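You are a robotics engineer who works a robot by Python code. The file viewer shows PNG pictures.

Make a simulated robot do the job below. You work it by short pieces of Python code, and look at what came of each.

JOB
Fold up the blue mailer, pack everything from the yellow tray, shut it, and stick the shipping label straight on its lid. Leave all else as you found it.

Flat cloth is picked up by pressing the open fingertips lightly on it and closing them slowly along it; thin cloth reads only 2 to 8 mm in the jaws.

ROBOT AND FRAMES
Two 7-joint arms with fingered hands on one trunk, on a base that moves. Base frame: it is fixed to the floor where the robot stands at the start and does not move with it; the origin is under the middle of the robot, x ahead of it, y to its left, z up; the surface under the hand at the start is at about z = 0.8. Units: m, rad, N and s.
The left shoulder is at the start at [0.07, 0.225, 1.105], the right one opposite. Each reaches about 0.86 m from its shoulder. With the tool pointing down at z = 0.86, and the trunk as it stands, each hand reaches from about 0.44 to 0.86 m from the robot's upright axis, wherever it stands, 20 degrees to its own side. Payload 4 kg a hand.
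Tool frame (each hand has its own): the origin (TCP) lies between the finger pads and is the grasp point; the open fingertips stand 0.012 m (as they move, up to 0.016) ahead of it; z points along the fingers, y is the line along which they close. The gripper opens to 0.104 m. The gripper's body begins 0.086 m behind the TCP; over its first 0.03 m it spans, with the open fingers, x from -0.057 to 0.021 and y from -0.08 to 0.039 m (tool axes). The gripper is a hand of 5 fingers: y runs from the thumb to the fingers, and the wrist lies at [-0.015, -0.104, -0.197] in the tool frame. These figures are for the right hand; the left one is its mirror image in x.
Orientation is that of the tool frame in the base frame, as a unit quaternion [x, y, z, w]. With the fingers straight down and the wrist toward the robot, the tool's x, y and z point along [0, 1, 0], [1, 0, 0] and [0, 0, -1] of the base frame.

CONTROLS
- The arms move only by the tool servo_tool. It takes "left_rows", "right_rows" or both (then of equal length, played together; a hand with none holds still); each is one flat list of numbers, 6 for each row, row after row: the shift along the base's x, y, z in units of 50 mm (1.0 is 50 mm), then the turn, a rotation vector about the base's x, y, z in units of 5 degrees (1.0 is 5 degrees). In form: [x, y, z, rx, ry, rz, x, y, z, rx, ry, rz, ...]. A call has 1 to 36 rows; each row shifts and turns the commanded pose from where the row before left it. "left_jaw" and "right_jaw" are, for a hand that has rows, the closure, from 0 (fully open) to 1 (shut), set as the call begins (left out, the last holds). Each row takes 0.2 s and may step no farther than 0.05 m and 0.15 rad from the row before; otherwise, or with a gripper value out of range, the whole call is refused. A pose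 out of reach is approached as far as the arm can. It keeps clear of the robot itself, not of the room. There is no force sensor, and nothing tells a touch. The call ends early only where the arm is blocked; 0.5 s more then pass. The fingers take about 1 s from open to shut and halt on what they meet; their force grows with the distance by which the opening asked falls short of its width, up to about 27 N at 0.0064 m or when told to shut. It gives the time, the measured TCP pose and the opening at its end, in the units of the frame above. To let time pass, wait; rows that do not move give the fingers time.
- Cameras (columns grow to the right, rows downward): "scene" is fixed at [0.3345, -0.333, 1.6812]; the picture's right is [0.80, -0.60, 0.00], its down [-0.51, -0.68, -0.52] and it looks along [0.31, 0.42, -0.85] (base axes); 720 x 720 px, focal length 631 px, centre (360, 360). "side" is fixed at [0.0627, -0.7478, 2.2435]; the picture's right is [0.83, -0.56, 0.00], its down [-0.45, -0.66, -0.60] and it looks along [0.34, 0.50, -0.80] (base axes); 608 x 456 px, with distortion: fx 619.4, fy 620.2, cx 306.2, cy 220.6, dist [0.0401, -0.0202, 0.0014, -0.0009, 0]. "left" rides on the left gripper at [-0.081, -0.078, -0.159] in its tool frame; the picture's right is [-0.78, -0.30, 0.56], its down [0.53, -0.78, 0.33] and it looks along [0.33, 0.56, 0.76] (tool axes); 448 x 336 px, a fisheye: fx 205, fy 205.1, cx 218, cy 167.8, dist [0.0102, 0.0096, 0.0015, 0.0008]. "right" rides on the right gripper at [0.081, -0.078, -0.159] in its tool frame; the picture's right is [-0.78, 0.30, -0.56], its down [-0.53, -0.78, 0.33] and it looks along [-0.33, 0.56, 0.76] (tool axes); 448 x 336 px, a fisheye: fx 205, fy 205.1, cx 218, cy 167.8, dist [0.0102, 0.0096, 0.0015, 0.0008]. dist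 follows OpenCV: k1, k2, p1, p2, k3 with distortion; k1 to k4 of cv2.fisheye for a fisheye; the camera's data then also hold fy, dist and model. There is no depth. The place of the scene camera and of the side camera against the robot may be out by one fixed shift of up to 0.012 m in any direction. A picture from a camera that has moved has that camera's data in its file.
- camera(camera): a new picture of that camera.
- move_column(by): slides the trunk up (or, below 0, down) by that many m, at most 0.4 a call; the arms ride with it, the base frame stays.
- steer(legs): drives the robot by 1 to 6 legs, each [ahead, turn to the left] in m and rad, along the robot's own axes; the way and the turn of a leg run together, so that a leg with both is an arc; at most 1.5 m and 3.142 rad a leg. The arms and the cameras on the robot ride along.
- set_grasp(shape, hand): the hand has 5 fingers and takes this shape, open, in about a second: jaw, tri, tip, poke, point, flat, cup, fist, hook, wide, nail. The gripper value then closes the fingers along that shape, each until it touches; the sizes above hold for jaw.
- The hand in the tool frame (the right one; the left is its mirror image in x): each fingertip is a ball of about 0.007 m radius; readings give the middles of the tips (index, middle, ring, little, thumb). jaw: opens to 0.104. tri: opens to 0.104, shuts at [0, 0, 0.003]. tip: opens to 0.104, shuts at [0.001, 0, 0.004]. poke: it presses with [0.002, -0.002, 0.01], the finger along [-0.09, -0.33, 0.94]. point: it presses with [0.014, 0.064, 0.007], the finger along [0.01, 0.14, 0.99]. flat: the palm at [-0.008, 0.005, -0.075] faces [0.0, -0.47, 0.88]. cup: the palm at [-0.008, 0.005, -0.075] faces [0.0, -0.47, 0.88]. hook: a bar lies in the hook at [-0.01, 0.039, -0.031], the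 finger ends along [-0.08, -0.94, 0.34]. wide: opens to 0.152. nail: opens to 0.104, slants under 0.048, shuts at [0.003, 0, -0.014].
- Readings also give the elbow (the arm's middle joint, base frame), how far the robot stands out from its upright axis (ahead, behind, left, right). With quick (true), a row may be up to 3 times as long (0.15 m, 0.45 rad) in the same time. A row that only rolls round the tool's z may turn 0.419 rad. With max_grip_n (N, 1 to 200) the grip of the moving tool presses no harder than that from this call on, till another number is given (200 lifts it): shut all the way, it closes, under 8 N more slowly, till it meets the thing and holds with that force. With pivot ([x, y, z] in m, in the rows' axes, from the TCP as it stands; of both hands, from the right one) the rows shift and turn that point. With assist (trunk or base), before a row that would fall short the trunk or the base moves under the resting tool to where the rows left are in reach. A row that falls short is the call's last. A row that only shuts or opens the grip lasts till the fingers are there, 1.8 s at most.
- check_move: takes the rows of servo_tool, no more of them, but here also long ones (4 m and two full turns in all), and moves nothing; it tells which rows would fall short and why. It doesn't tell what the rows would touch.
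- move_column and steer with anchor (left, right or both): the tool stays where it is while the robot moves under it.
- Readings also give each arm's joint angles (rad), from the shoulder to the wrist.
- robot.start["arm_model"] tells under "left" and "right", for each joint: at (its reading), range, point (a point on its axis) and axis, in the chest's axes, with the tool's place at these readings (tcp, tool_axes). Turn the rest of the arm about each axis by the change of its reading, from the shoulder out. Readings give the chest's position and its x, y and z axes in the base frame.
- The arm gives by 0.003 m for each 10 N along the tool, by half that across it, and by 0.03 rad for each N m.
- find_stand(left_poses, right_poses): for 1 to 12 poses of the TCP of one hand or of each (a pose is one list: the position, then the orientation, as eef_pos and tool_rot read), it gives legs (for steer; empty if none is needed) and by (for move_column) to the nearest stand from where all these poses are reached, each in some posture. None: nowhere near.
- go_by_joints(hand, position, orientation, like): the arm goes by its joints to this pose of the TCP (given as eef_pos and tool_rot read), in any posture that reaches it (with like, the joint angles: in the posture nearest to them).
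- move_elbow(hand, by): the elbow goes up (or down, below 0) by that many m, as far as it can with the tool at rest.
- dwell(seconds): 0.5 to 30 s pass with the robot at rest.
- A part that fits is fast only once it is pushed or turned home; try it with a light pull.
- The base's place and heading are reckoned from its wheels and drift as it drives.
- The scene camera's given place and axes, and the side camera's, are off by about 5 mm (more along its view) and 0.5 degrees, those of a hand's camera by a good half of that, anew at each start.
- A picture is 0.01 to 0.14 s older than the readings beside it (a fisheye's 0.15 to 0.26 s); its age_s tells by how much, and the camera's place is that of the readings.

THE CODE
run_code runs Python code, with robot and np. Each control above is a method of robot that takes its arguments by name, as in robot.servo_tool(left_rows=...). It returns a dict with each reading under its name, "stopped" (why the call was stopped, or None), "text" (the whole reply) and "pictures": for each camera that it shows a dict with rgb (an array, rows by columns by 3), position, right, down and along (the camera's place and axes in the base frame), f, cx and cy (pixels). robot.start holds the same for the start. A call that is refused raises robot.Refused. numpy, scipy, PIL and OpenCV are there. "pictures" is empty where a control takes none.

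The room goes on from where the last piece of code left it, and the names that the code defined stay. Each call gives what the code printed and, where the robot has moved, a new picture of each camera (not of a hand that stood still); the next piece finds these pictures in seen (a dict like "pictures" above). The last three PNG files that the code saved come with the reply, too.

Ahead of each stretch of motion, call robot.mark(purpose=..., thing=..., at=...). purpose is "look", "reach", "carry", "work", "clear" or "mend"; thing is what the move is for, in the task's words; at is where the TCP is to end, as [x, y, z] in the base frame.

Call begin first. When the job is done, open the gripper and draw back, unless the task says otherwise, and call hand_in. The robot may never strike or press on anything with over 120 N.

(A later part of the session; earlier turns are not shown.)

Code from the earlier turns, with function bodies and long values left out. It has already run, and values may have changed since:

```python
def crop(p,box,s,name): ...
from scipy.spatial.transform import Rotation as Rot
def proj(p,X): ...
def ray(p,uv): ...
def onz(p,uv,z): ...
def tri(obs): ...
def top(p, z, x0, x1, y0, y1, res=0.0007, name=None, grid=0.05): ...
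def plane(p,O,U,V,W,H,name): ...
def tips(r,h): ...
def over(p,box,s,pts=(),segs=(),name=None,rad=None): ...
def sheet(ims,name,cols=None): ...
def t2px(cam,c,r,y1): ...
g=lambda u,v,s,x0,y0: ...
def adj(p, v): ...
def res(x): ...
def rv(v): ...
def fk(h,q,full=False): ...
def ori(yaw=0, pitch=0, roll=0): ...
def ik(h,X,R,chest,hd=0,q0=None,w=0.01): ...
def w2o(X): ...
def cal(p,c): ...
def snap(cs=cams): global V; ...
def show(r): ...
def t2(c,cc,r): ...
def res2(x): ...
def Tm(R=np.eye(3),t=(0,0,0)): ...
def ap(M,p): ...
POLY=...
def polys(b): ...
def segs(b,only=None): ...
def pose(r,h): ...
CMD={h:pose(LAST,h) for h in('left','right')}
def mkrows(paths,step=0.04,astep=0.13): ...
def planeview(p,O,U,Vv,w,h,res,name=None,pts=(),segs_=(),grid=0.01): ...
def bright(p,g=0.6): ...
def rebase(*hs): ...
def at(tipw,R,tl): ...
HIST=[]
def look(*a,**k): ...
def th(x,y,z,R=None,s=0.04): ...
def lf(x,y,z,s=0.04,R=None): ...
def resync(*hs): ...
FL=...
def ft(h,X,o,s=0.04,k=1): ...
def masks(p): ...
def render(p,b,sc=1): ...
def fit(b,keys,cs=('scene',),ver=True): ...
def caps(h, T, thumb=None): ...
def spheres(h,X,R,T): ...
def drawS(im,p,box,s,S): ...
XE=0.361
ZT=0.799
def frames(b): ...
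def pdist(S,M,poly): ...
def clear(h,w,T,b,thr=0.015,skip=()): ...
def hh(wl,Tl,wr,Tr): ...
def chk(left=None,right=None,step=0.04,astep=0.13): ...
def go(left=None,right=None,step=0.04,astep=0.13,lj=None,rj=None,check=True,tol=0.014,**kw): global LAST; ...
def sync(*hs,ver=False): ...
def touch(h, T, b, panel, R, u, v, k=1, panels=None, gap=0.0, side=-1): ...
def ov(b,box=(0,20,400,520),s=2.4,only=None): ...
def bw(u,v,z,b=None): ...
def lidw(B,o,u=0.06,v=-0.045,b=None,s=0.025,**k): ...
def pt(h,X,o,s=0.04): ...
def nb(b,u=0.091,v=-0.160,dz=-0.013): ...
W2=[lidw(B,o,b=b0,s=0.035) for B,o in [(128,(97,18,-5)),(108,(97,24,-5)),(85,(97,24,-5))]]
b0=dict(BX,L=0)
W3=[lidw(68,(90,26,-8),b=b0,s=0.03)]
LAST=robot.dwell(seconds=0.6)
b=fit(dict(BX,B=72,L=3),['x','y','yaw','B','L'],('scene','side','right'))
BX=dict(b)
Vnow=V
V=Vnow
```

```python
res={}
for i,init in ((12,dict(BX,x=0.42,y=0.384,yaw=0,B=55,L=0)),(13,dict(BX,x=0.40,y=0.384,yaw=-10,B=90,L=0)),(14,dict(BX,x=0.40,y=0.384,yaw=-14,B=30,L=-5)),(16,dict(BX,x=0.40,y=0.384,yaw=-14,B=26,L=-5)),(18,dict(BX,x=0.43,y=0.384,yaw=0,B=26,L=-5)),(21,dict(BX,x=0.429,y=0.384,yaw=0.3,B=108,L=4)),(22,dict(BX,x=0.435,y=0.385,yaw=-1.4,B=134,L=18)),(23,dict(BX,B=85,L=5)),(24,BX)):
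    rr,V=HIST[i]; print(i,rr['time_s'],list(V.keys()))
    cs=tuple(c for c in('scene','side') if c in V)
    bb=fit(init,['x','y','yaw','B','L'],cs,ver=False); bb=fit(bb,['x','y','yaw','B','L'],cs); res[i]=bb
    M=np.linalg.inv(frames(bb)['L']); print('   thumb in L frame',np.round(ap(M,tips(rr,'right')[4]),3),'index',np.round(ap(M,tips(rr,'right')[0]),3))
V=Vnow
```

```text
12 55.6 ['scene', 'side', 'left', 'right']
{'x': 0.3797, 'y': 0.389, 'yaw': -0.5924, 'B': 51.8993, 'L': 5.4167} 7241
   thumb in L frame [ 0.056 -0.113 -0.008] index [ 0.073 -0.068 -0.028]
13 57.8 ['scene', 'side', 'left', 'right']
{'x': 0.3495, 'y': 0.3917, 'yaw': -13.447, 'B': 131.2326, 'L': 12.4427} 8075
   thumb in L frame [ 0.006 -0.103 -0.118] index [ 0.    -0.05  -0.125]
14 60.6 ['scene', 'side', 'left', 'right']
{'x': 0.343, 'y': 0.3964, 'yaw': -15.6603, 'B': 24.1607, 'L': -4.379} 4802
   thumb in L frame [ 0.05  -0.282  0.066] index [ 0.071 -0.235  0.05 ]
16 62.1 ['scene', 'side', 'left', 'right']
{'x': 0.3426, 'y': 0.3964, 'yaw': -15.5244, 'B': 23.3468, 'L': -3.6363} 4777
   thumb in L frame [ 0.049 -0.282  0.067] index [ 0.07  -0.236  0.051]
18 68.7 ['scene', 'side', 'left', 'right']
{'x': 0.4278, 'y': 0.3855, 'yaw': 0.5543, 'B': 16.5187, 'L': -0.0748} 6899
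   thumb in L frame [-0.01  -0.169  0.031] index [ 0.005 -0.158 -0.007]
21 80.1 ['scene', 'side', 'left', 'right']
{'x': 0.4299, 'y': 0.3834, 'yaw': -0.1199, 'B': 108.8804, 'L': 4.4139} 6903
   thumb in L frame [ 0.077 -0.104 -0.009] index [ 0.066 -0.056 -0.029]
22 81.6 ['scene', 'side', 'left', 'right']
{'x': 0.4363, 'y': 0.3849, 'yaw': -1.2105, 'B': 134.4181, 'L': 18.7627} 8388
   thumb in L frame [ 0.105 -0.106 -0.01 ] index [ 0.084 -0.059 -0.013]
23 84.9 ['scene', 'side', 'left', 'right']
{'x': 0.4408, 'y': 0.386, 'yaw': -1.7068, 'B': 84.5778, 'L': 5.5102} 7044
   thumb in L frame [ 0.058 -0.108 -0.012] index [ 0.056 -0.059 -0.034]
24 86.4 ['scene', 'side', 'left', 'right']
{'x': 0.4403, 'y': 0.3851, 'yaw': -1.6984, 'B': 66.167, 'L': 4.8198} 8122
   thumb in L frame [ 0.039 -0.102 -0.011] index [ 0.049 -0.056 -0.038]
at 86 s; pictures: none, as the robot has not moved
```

```python
BX=dict(res[24]); BX.update(x=0.4406,y=0.3856,yaw=-1.65)
def wallw(B,o,u=0.070,v=-0.085,b=None,s=0.025,L=3,gap=0.0):
    b=b or BX; return touch('right',FL['right'],dict(b,B=B,L=L),'B',ori(o[0]+b['yaw'],*o[1:]),u,v,k=4,panels=['L','B','EBR','WR'],gap=gap)+(s,)
plan=[(78,(97,24,-5)),(100,(99,22,-5)),(122,(99,20,-5)),(140,(99,20,-5)),(156,(99,20,-5)),(171,(99,20,-8))]
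W=[wallw(B,o) for B,o in plan]
for (B,o),w in zip(plan,W):
    bb=dict(BX,B=B,L=3)
    print(B,np.round(w[0],3),'thumb in B',np.round(ap(np.linalg.inv(frames(bb)['B']),w[0]+w[1]@FL['right'][4]),3),'|R',clear('right',w,FL['right'],bb,0.012),'|L',clear('left',CMD['left'],FL['left'],bb,0.008,skip=('floor',)))
chk(right=W)
WLs=[ft('left',(0.47,0.32,0.818),(-33,24)),ft('left',(0.36,0.44,0.825),(-50,32)),ft('left',(0.25,0.52,0.82),(-62,38)),ft('left',(0.232,0.52,0.775),(-62,42))]
for w in WLs: print(np.round(w[0],3),'wrist',np.round(w[0]+w[1]@np.array([0.015,-0.104,-0.197]),3),clear('left',w,FL['left'],dict(BX,B=122),0.02),'||',clear('left',w,FL['left'],dict(BX,B=171,L=8),0.03))
chk(left=WLs)
print(FL)
```

```text
78 [0.601 0.269 0.805] thumb in B [ 0.07  -0.085 -0.01 ] |R B:th -0o | L:th 7o |L table:f1 -7
100 [0.575 0.269 0.81 ] thumb in B [ 0.07  -0.085 -0.01 ] |R B:th -0o | L:th 7o |L table:f1 -7
122 [0.549 0.268 0.806] thumb in B [ 0.07  -0.085 -0.01 ] |R B:th -0o | L:th 7o |L table:f1 -7
140 [0.53  0.268 0.793] thumb in B [ 0.07  -0.085 -0.009] |R B:th -1o | L:th 6o |L B:f2 5i | table:f1 -7
156 [0.518 0.269 0.779] thumb in B [ 0.07  -0.085 -0.01 ] |R B:th -0o | L:th 7o |L B:f3 -5i | L:wrist -26i | T:wrist -29i | table:f1 -7
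171 [0.513 0.269 0.764] thumb in B [ 0.07  -0.085 -0.01 ] |R floor:f1 8i | B:th -0o | L:th 7o | EBR:th 10o | table:f1 11 |L B:f1 -8o | L:th -17o | table:f1 -7
10 rows: every row is in reach
[0.391 0.359 0.76 ] wrist [0.252 0.467 0.898] floor:f1 8i | F:th 16i | table:f1 11 || floor:f1 8i | F:th 16i | B:f0 -1o | L:f0 -1o | T:wrist 17o | table:f1 11
[0.301 0.493 0.755] wrist [0.189 0.65  0.867] floor:f1 15i | F:th 8i | EFL:palm 11i | table:f1 19 || floor:f1 15i | F:th 8i | L:th -5o | T:th -10o | WL:palm -2o | EFL:palm 11i | SL:f3 26i | table:f1 19
[0.207 0.577 0.742] wrist [0.125 0.764 0.834] F:f2 17i | EFL:f3 9i || F:f2 17i | L:f2 17o | T:f0 -0o | WL:f2 16o | EFL:f3 9i
[0.192 0.573 0.693] wrist [0.107 0.764 0.77 ]  || 
12 rows: every row is in reach
{'left': array([[-0.0119,  0.0955, -0.024 ],
       [ 0.0107,  0.1035, -0.0175],
       [ 0.0324,  0.097 , -0.022 ],
       [ 0.055 ,  0.0745, -0.0365],
       [-0.0403,  0.0567, -0.0472]]), 'right': array([[ 0.0119,  0.0955, -0.024 ],
       [-0.0107,  0.1035, -0.0175],
       [-0.0324,  0.097 , -0.022 ],
       [-0.055 ,  0.0745, -0.0365],
       [ 0.0403,  0.0567, -0.0472]])}
at 86 s; pictures: scene, side
```

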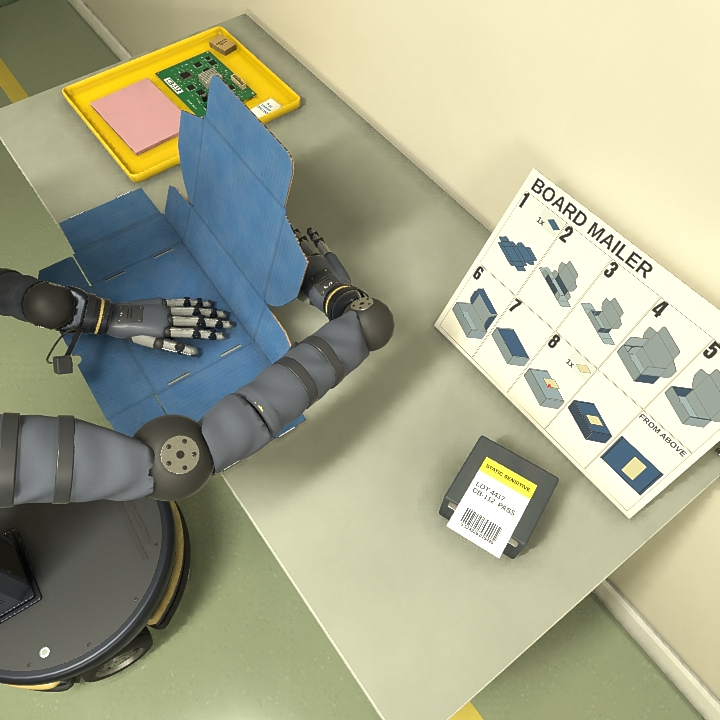

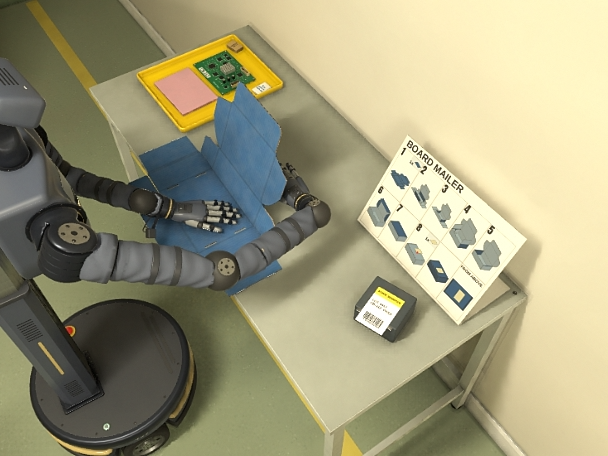

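```python
planA=[(78,(97,24,-5)),(98,(99,22,-5)),(116,(99,20,-5)),(132,(99,20,-5))]
planC=[(146,(99,20,-5)),(160,(99,20,-5)),(172,(99,20,-8))]
WA=[wallw(B,o) for B,o in planA]; WC=[wallw(B,o,s=0.015) for B,o in planC]
robot.mark(purpose="work",thing="back wall of the blue mailer",at=[float(x) for x in WC[-1][0]])
r=go(right=WA)
WLs=[ft('left',(0.47,0.32,0.822),(-33,24)),ft('left',(0.36,0.44,0.834),(-50,32)),ft('left',(0.245,0.52,0.825),(-62,38)),ft('left',(0.232,0.52,0.775),(-62,42))]
robot.mark(purpose="clear",thing="floor of the blue mailer",at=[float(x) for x in WLs[-1][0]])
r=go(left=WLs)
robot.mark(purpose="work",thing="back wall of the blue mailer",at=[float(x) for x in WC[-1][0]])
r=go(right=WC)
look(None)
b=fit(dict(BX,B=170,L=3),['x','y','yaw','B','L'],('scene','side','right'))
ov(b,(0,150,360,560),2.8)
```

```text
6 rows: every row is in reach
right t 88.1 pos [0.5398 0.2658 0.7995] err mm [ 1.4 -2.4 -0.2] deg [ 0.5  0.1 -0.1] gap 0.0 q [0.923, 0.545, -1.107, 1.127, 2.059, -1.175, -1.597] el [0.28, -0.0154, 1.0069]
13 rows: every row is in reach
left t 91.2 pos [0.1953 0.5728 0.6939] err mm [3.4 0.3 1.2] deg [-0.3 -0.3 -0. ] gap 0.0 q [-0.848, 0.792, -0.182, 1.761, -0.445, 0.829, 0.602] el [-0.0773, 0.844, 1.0084]
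5 rows: every row is in reach
right t 92.7 pos [0.5162 0.2691 0.7612] err mm [ 3.3 -0.3 -1.9] deg [ 0.2  0.3 -0.2] gap 0.0 q [0.831, 0.585, -1.122, 1.21, 2.051, -1.07, -1.672] el [0.2597, -0.0239, 0.9863]
{'x': 0.3873, 'y': 0.4085, 'yaw': -16.3051, 'B': 208.4958, 'L': 29.5594} 28324
at 93 s; pictures: scene, right, left, side, c.png, a.png, b.png
```

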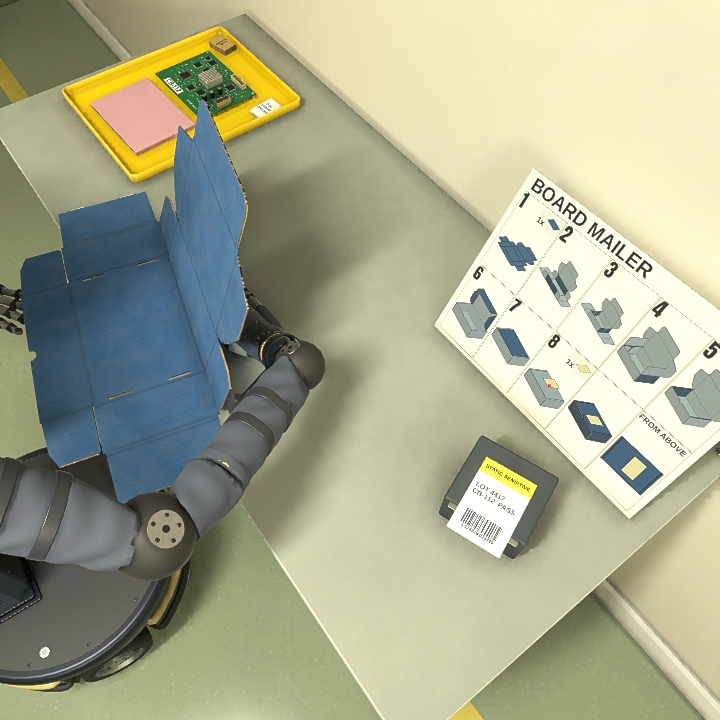

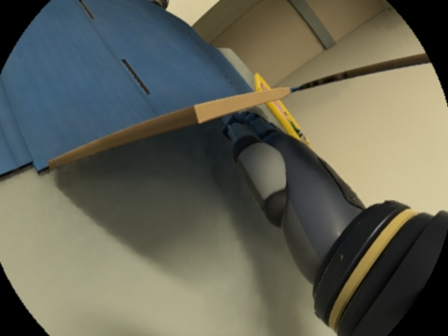

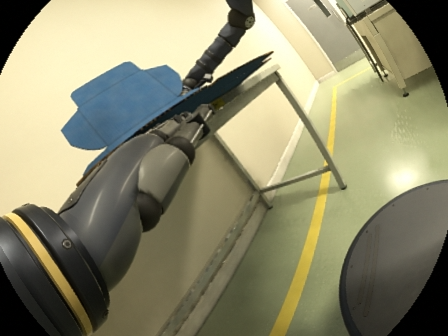

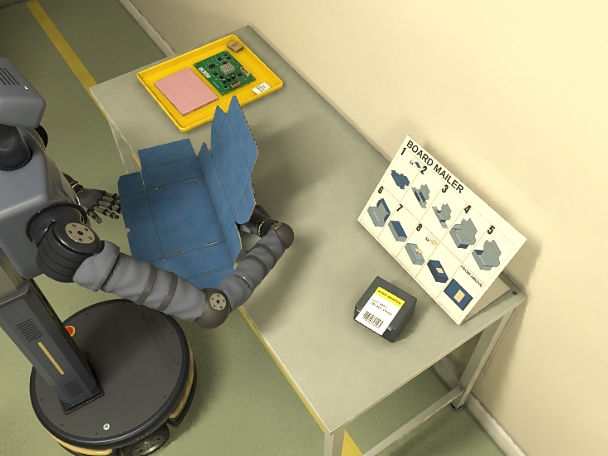

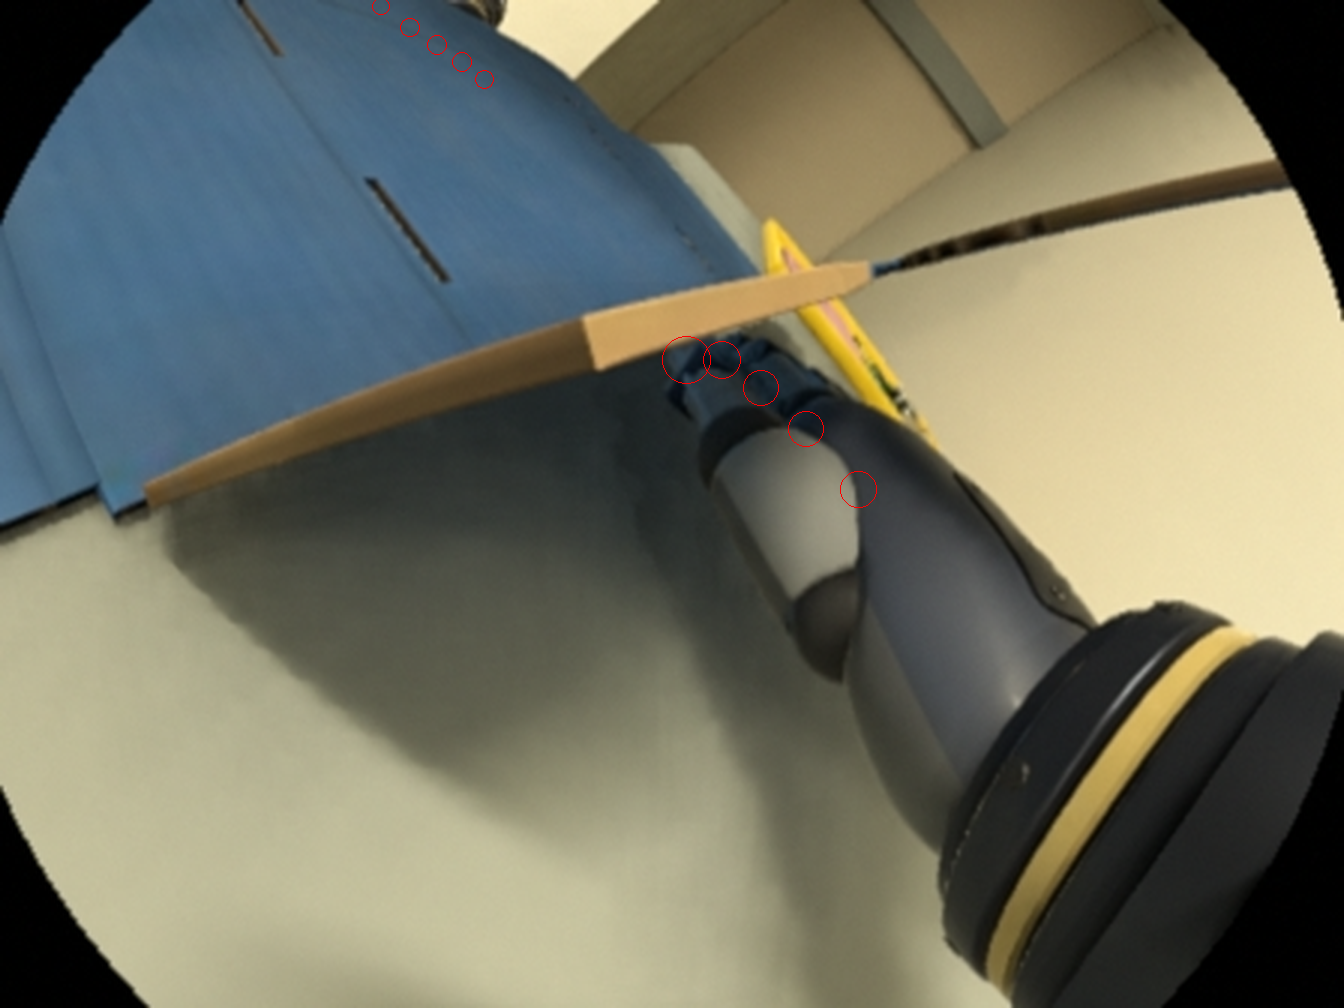

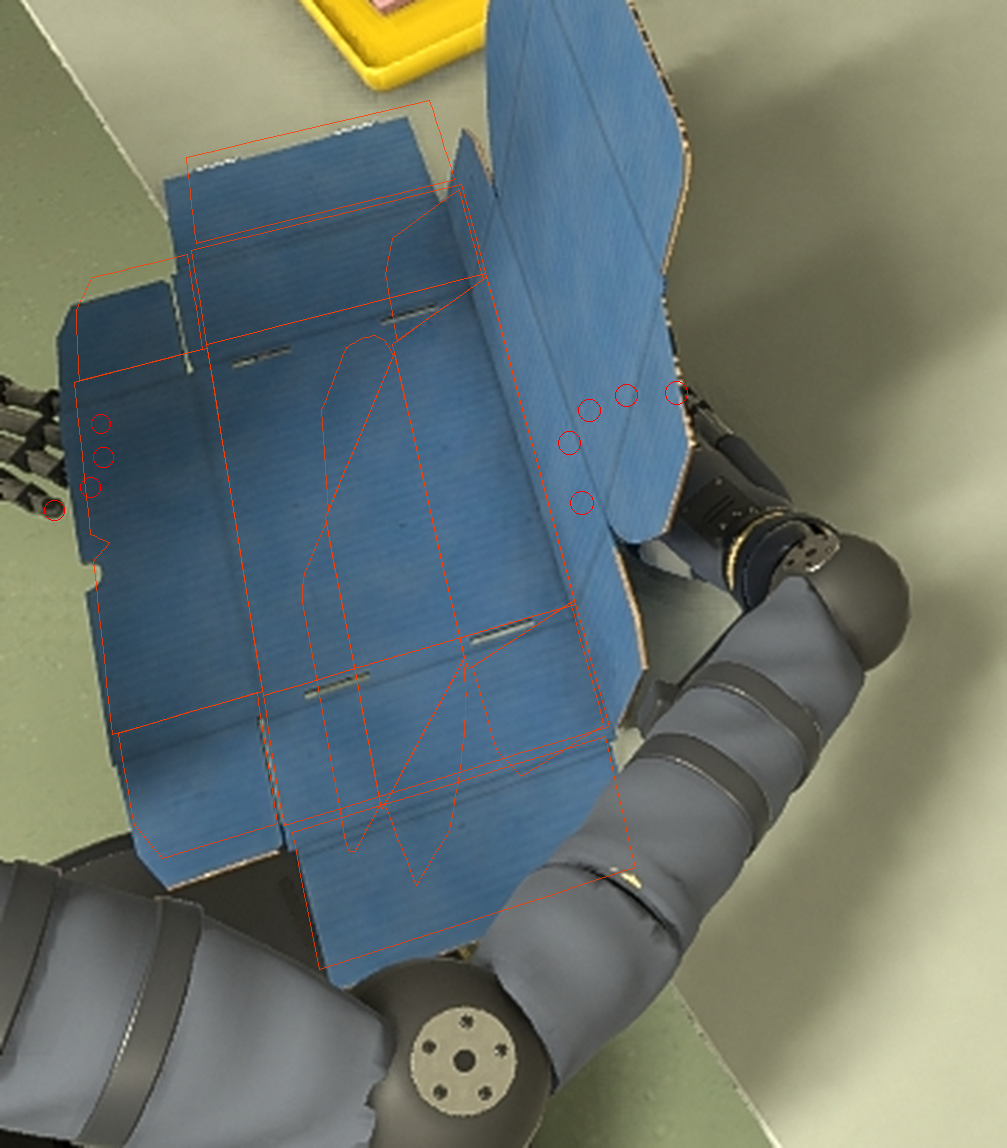

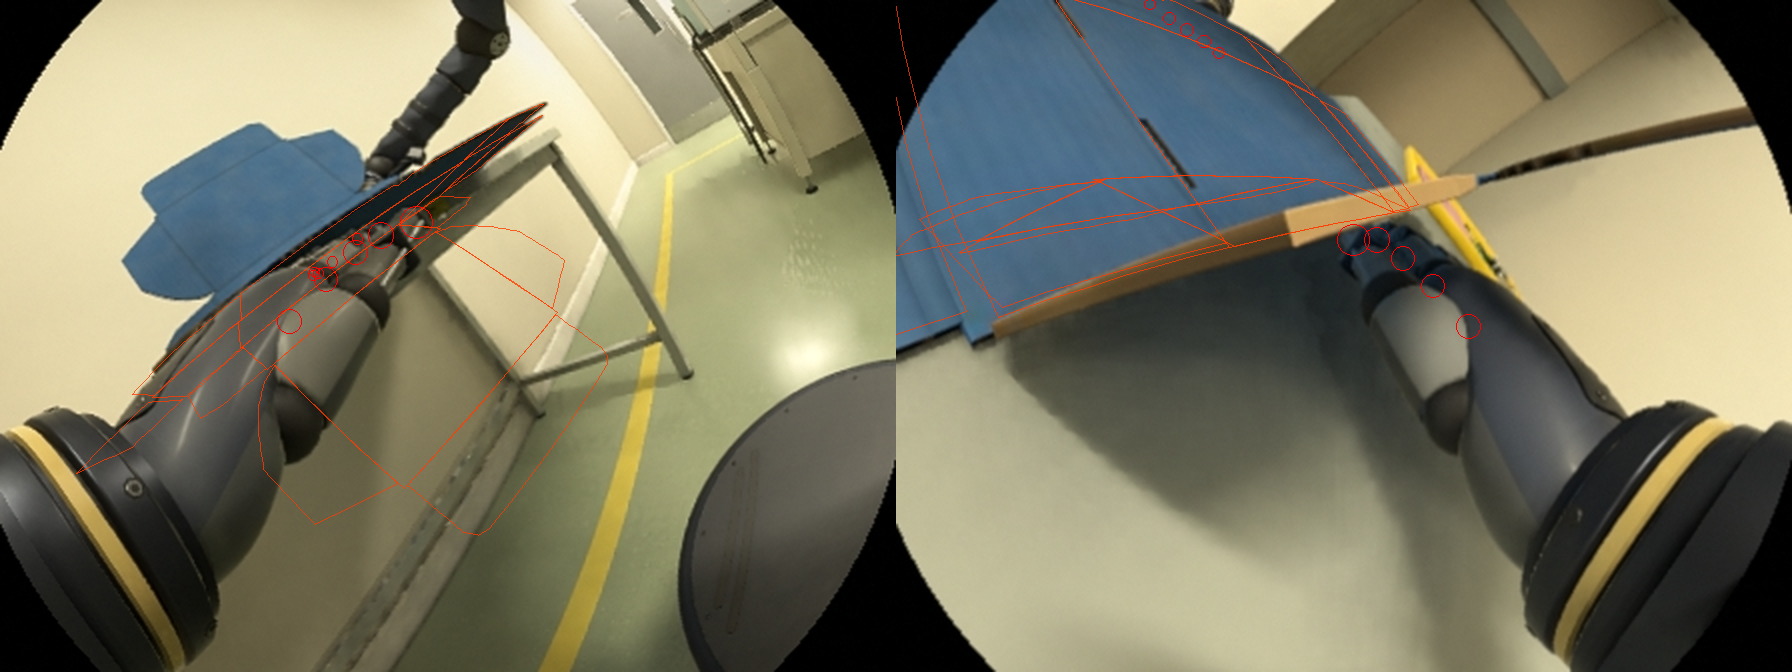

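```python
b=fit(dict(BX,x=0.375,y=0.395,yaw=-16,B=60,L=3),['x','y','yaw','B','L'],('scene','side'))
b=fit(b,['x','y','yaw','B','L','tilt'],('scene','side','left','right'))
ov(b,(0,80,360,560),2.6)
print('R',clear('right',pose(LAST,'right'),FL['right'],b,0.03)); print('L',clear('left',pose(LAST,'left'),FL['left'],b,0.03))
def com(b):
    G=frames(b); m=0; c=np.zeros(3)
    for k,P_ in POLY.items():
        P_=np.array(P_); x,y=P_.T; cr=x*np.roll(y,-1)-np.roll(x,-1)*y; A=cr.sum()/2; cx=((x+np.roll(x,-1))*cr).sum()/6/A; cy=((y+np.roll(y,-1))*cr).sum()/6/A
        m+=abs(A); c+=abs(A)*ap(G[k],(cx,cy,0))
    return c/m,m
print(com(b))
```

```text
{'x': 0.3778, 'y': 0.396, 'yaw': -14.6031, 'B': 65.9482, 'L': 4.3547} 4042
{'x': 0.3745, 'y': 0.3918, 'yaw': -14.2132, 'B': 62.7077, 'L': 7.2626, 'tilt': 0.6528} 9468
R floor:th 16i | B:th -0o | EBR:cam 17i | table:f1 8
L F:f1 14o | EFL:f2 15o
(array([0.4226, 0.3794, 0.8648]), np.float64(0.25488240000000006))
at 93 s; pictures: a.png, b.png
```

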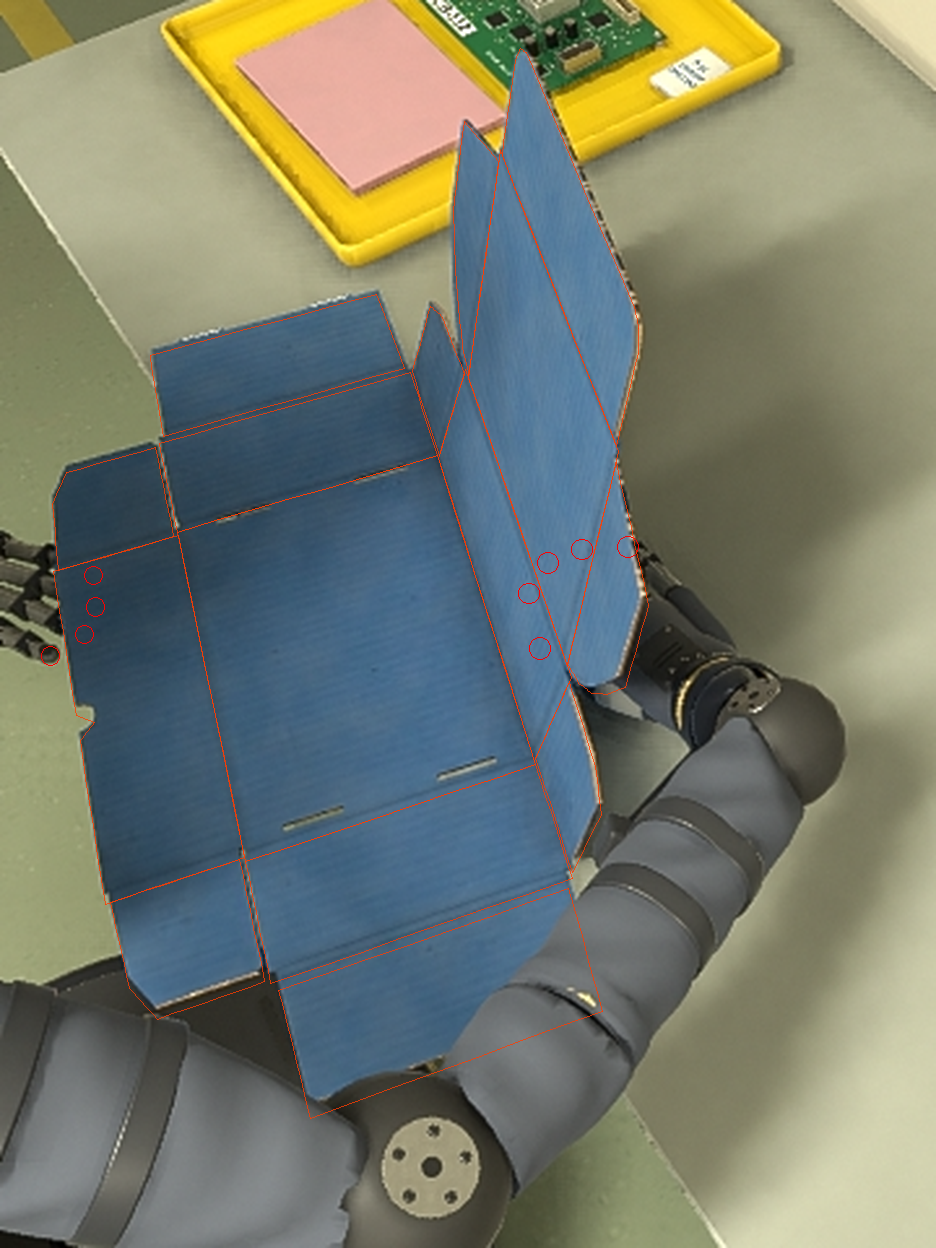

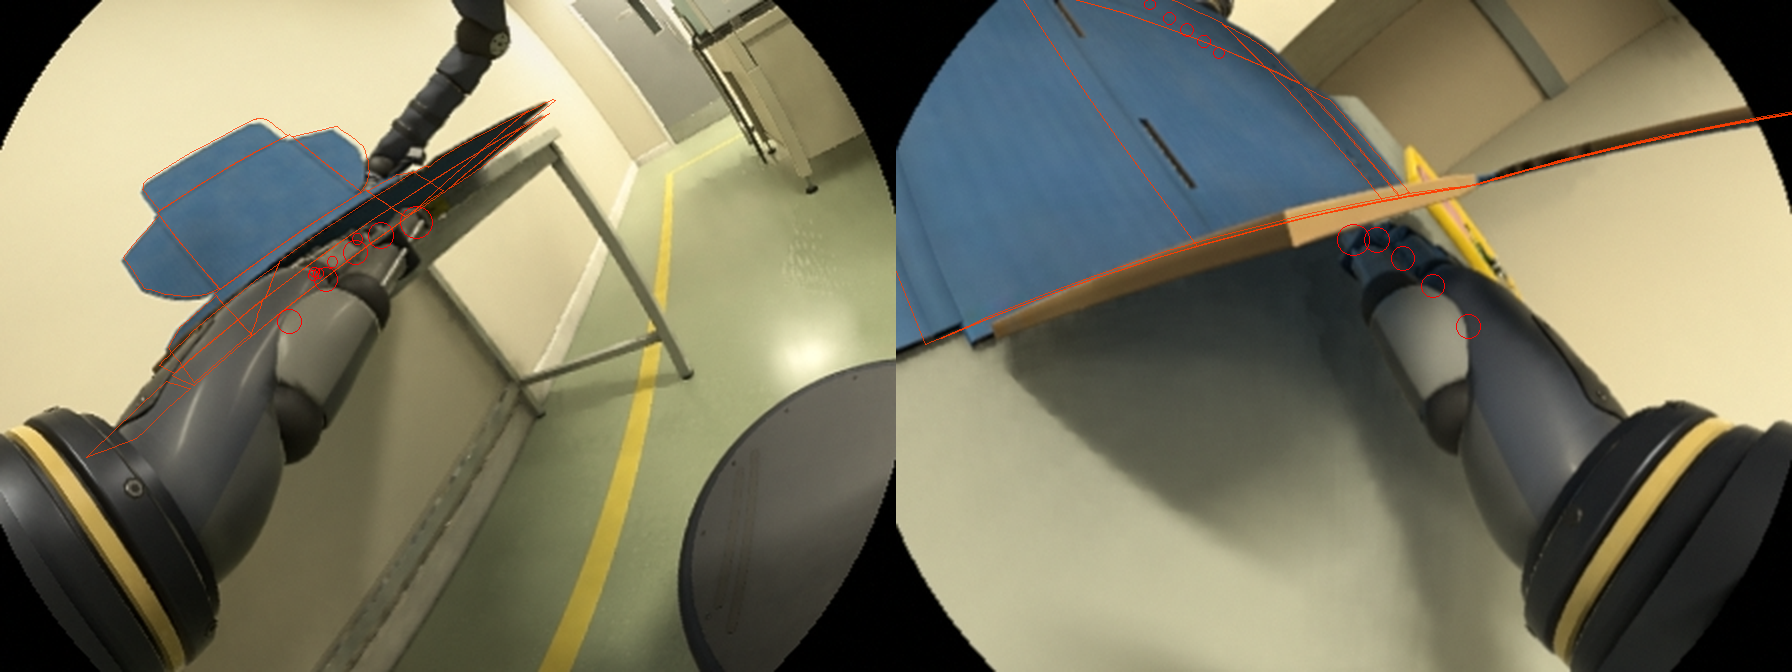

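```python
BX=dict(b,x=0.3775,y=0.395,yaw=-14.5,B=65.5,L=4.5,tilt=0)
from scipy.spatial.transform import Slerp
def interp(w0,w1,t):
    R=Slerp([0,1],Rot.from_matrix([w0[1],w1[1]]))(t).as_matrix(); return (np.array(w0[0])*(1-t)+np.array(w1[0])*t,R)
def clr(h,w,T,b,skip=()):
    S,N=spheres(h,np.array(w[0]),w[1],T); G=frames(b); out={}
    S[[n=='wrist' for n in N],3]=0.036
    for k in POLY:
        if k in skip: continue
        d,q=pdist(S,G[k],POLY[k]); i=d.argmin(); out[k]=(d[i],N[i],'i' if q[i,2]>0 else 'o')
    d=np.hypot(np.maximum(XE-S[:,0],0),np.maximum(S[:,2]-ZT,0))-S[:,3]; i=d.argmin(); out['table']=(d[i],N[i],'')
    return out
def sweep(h,path,T,b,thr=0.012,start=None,n=8,skip=()):
    w0=start or CMD[h]; bs=b if isinstance(b,list) else [b]*(len(path)+1)
    for j,w in enumerate(path):
        best={}
        for t in np.linspace(0,1,n+1)[1:]:
            bb={k:bs[j][k]*(1-t)+bs[j+1][k]*t for k in bs[j]}
            for k,v in clr(h,interp(w0,w,t),T,bb,skip).items():
                if k not in best or v[0]<best[k][0]: best[k]=v+(t,)
        print(h[0],j,np.round(w[0],3),' | '.join('%s:%s %.0f%s@%.1f'%(k,v[1],v[0]*1e3,v[2],v[3]) for k,v in best.items() if v[0]<thr)); w0=w
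BT=dict(BX,x=0.43,y=0.392,yaw=0)
X,R=CMD['right']
WR1=[(X+np.array([0.03,-0.022,0.01]),R,0.03),wallw(58,(93,26,-5),b=BT,gap=0.004)]
sweep('right',WR1,FL['right'],BX,0.025); sweep('right',WR1[1:],FL['right'],BT,0.02,start=WR1[1])
chk(right=WR1)
WL1=[ft('left',(0.188,0.535,0.778),(-62,42)),ft('left',(0.19,0.53,0.83),(-62,38)),ft('left',(0.30,0.41,0.836),(-48,28)),ft('left',bw(0.055,-0.10,0.816),(-36,20))]
sweep('left',WL1,FL['left'],BX,0.015)
WL2=[ft('left',bw(0.078,-0.10,0.8125),(-35,20),0.02),ft('left',bw(0.078,-0.10,0.8125,BT),(-30,20),0.015)]
sweep('left',WL2,FL['left'],[BX,BX,BT],0.015,start=WL1[-1])
chk(left=WL1+WL2)
```

```text
r 0 [0.543 0.247 0.773] floor:th 18i@0.1 | B:th -2o@0.1 | EBR:th 21o@0.1 | table:f1 11@0.1
r 1 [0.616 0.279 0.789] table:f1 23@0.1
r 0 [0.616 0.279 0.789] B:th 13o@0.4 | L:th 18o@0.4
6 rows: every row is in reach
l 0 [0.148 0.588 0.696] 
l 1 [0.147 0.587 0.752] 
l 2 [0.236 0.465 0.772] 
l 3 [0.326 0.329 0.764] floor:f1 7i@1.0 | table:f1 10@1.0
l 0 [0.347 0.322 0.761] floor:f1 3i@1.0 | B:f1 7i@1.0 | SR:f0 14i@1.0 | table:f1 6@1.0
l 1 [0.424 0.328 0.761] floor:f1 3i@0.2 | B:f2 4i@1.0 | SR:f0 14i@0.1 | table:f1 6@0.1
21 rows: every row is in reach
at 93 s; pictures: scene, side
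```

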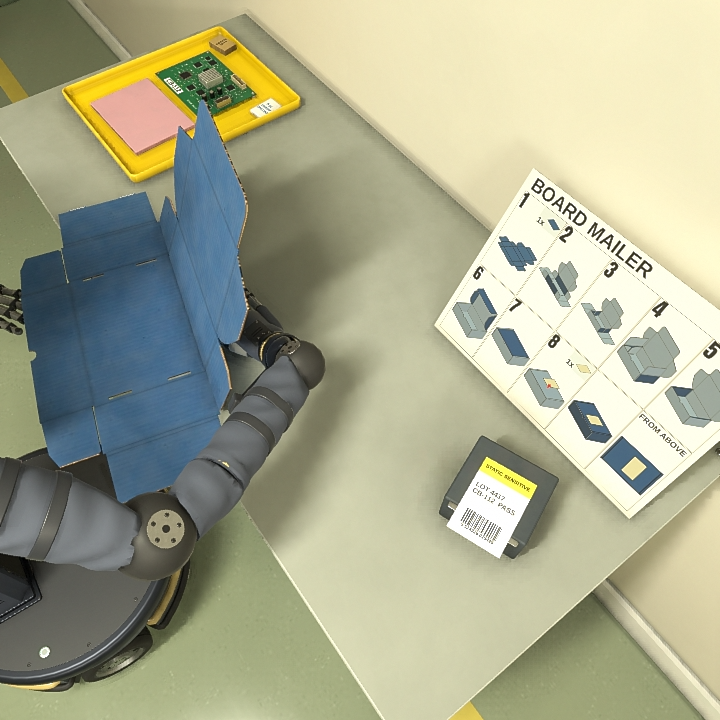

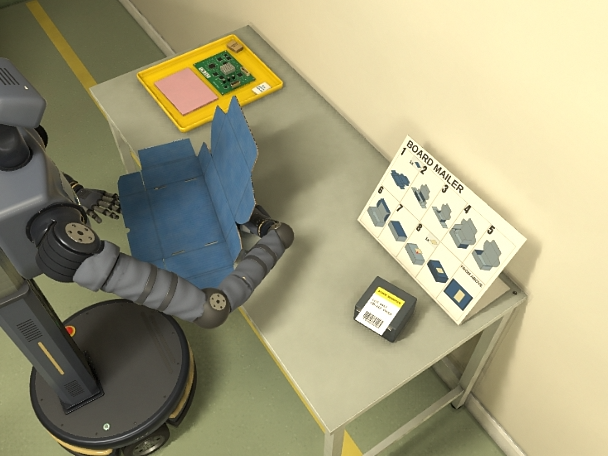

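```python
robot.mark(purpose="mend",thing="blue mailer (slid toward the table edge)",at=[float(x) for x in WL1[-1][0]])
r=go(left=WL1,right=WR1)
look(None)
b=fit(BX,['x','y','yaw','B','L'],('scene','side'))
ov(b,(0,80,360,560),2.6)
```

```text
15 rows: every row is in reach
left t 96.9 pos [0.3274 0.3302 0.7646] err mm [1.8 0.8 0.4] deg [-0.2 -0.1 -0.2] gap 0.0 q [-0.429, 0.059, -0.62, 2.176, -0.164, -0.789, -0.044] el [-0.0479, 0.6133, 0.8634]
right t 96.9 pos [0.6186 0.2791 0.7884] err mm [ 2.5 -0.1 -1. ] deg [ 0.3 -0.2  0.1] gap 0.0 q [1.063, 0.209, -1.056, 0.401, 2.164, -1.353, -1.911] el [0.3375, 0.0859, 1.0259]
{'x': 0.3791, 'y': 0.3985, 'yaw': -14.2901, 'B': 56.5042, 'L': 6.6881} 11595
at 97 s; pictures: scene, right, left, side, c.png, a.png, b.png
```

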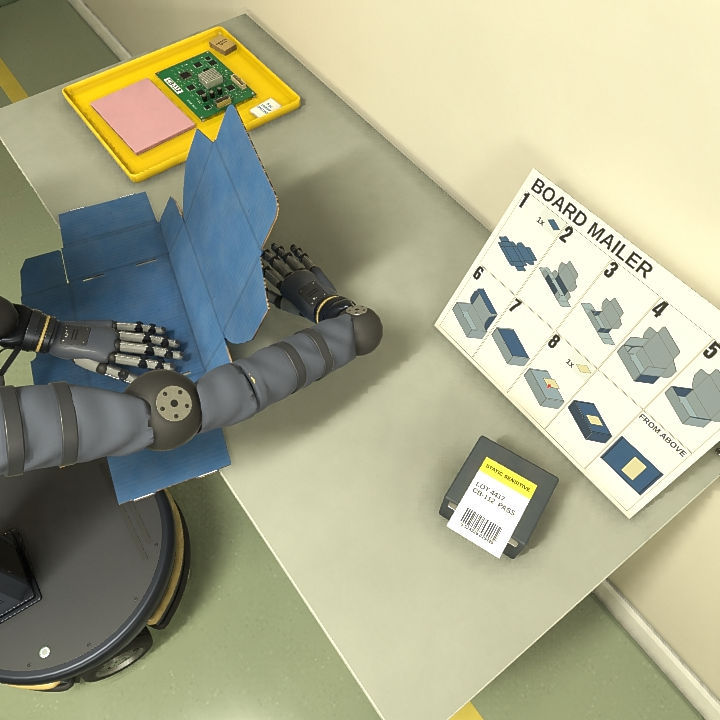

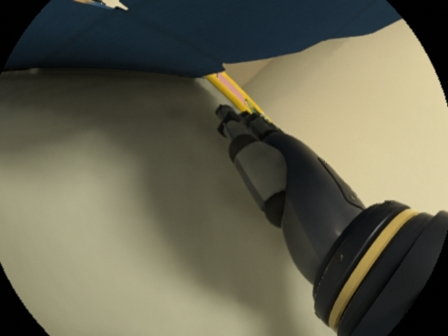

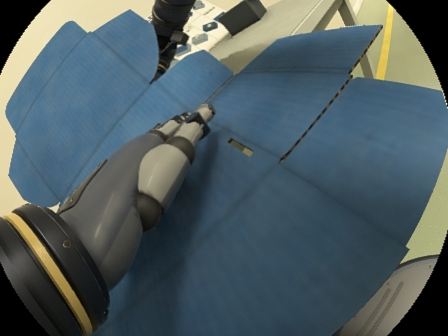

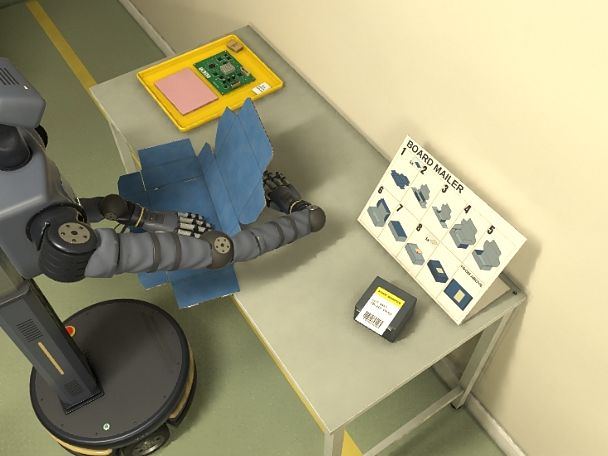

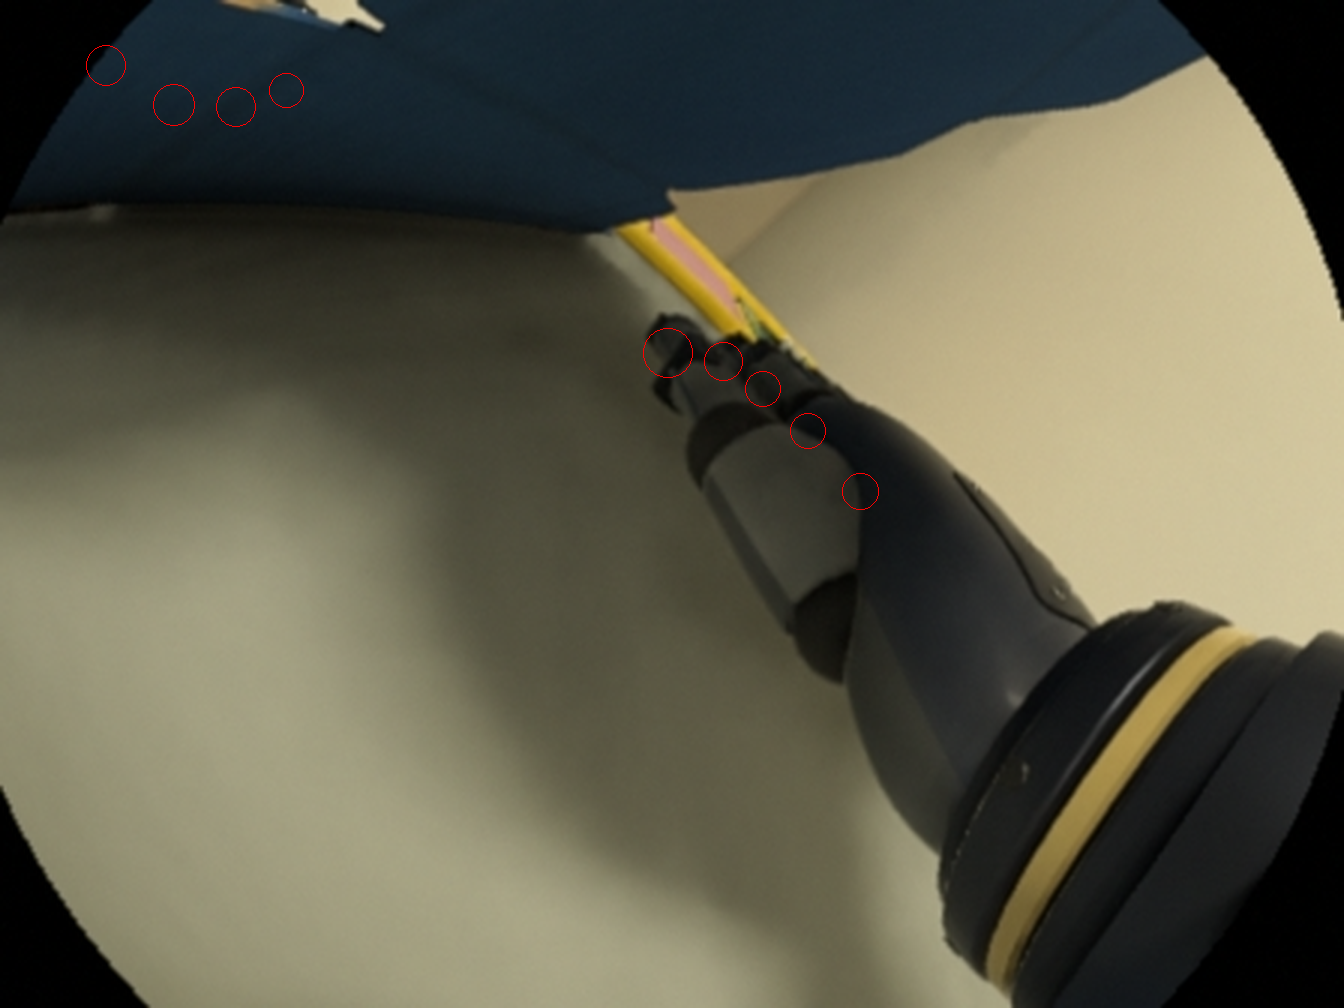

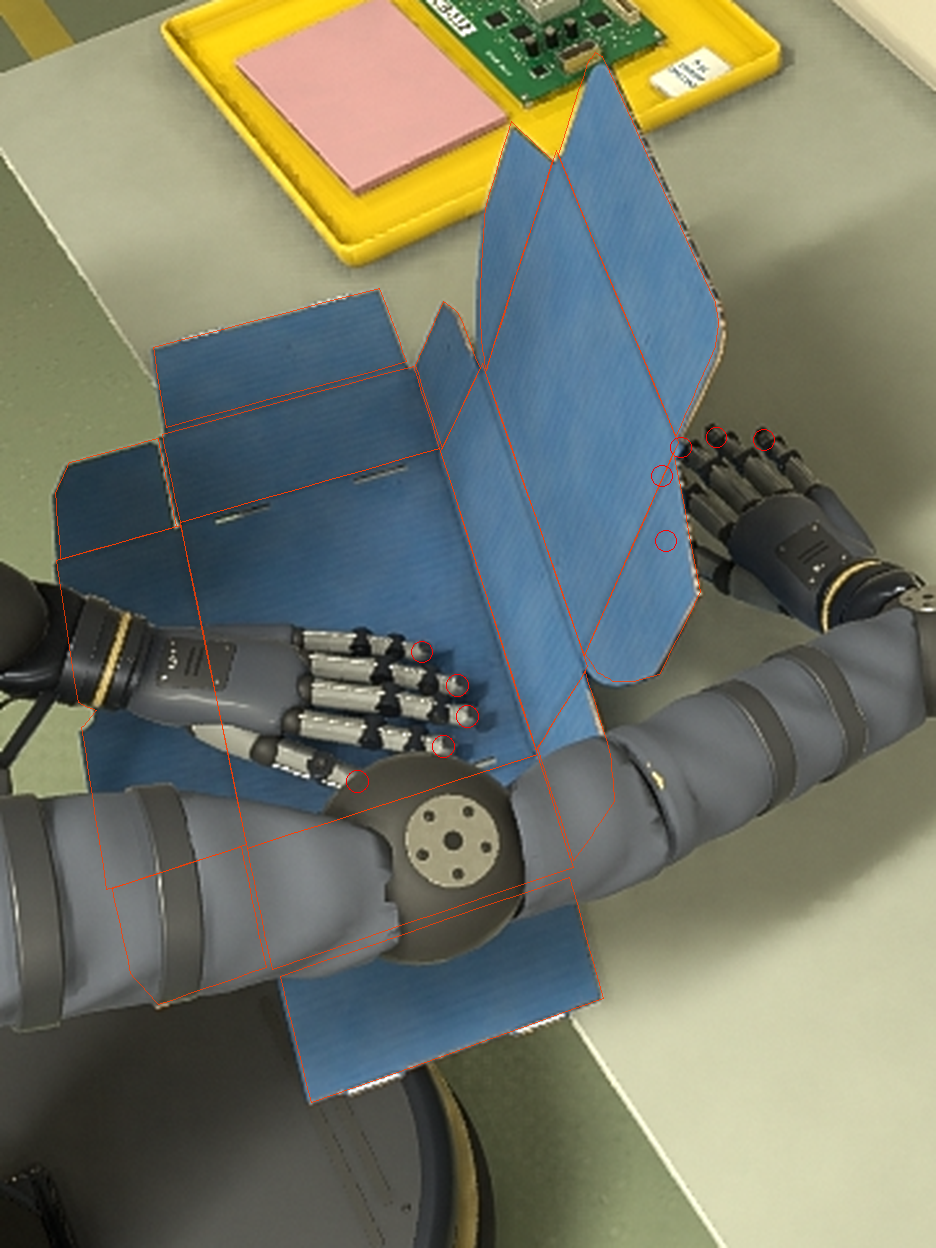

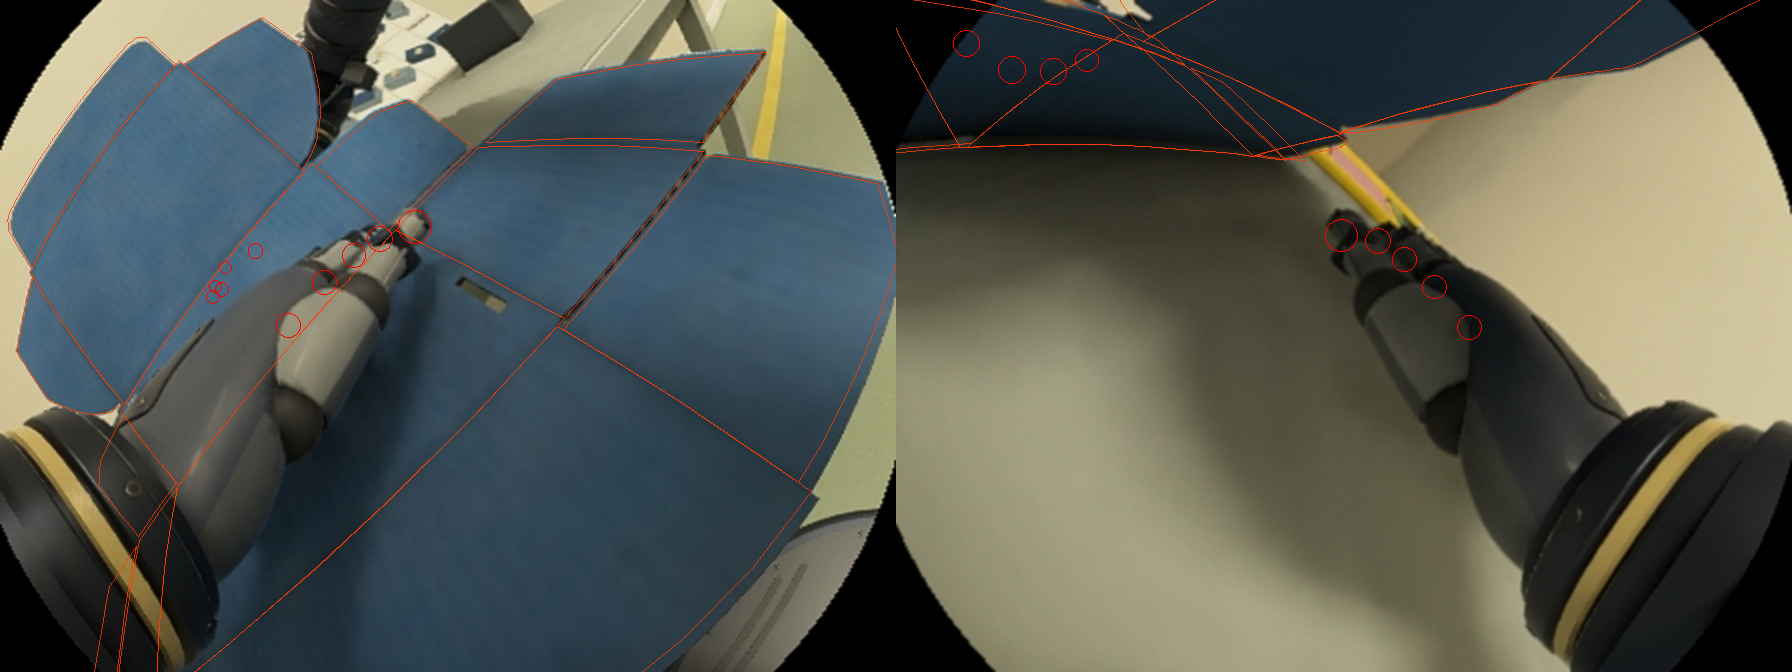

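```python
BX=dict(BX,x=0.378,y=0.396,yaw=-14.4,B=57.5,L=5)
BT=dict(BX,x=0.43,y=0.392,yaw=0)
WL2=[ft('left',bw(0.083,-0.10,0.8125),(-34,21),0.03),ft('left',bw(0.083,-0.098,0.8125,BT),(-22,23),0.016)]
sweep('left',WL2,FL['left'],[BX,BX,BT],0.012)
robot.mark(purpose="mend",thing="blue mailer (push it back onto the table)",at=[float(x) for x in WL2[-1][0]])
r=go(left=WL2)
look(None)
b=fit(BT,['x','y','yaw','B','L'],('scene','side'))
ov(b,(0,80,360,560),2.6)
```

```text
l 0 [0.353 0.32  0.759] floor:f1 3i@1.0 | B:f1 3i@1.0 | table:f1 6@1.0
l 1 [0.427 0.317 0.756] floor:f1 3i@1.0 | B:f1 3i@1.0 | table:f1 6@1.0
6 rows: every row is in reach
left t 98.6 pos [0.4297 0.3159 0.7567] err mm [ 2.7 -1.3  0.7] deg [-0.1 -0.6 -0.2] gap 0.0 q [-0.094, 0.073, -0.738, 1.92, -0.485, -0.84, 0.536] el [0.0575, 0.6152, 0.8465]
{'x': 0.4232, 'y': 0.3853, 'yaw': -0.0274, 'B': 33.2852, 'L': 22.7636} 12139
at 99 s; pictures: scene, left, side, c.png, a.png, b.png
```

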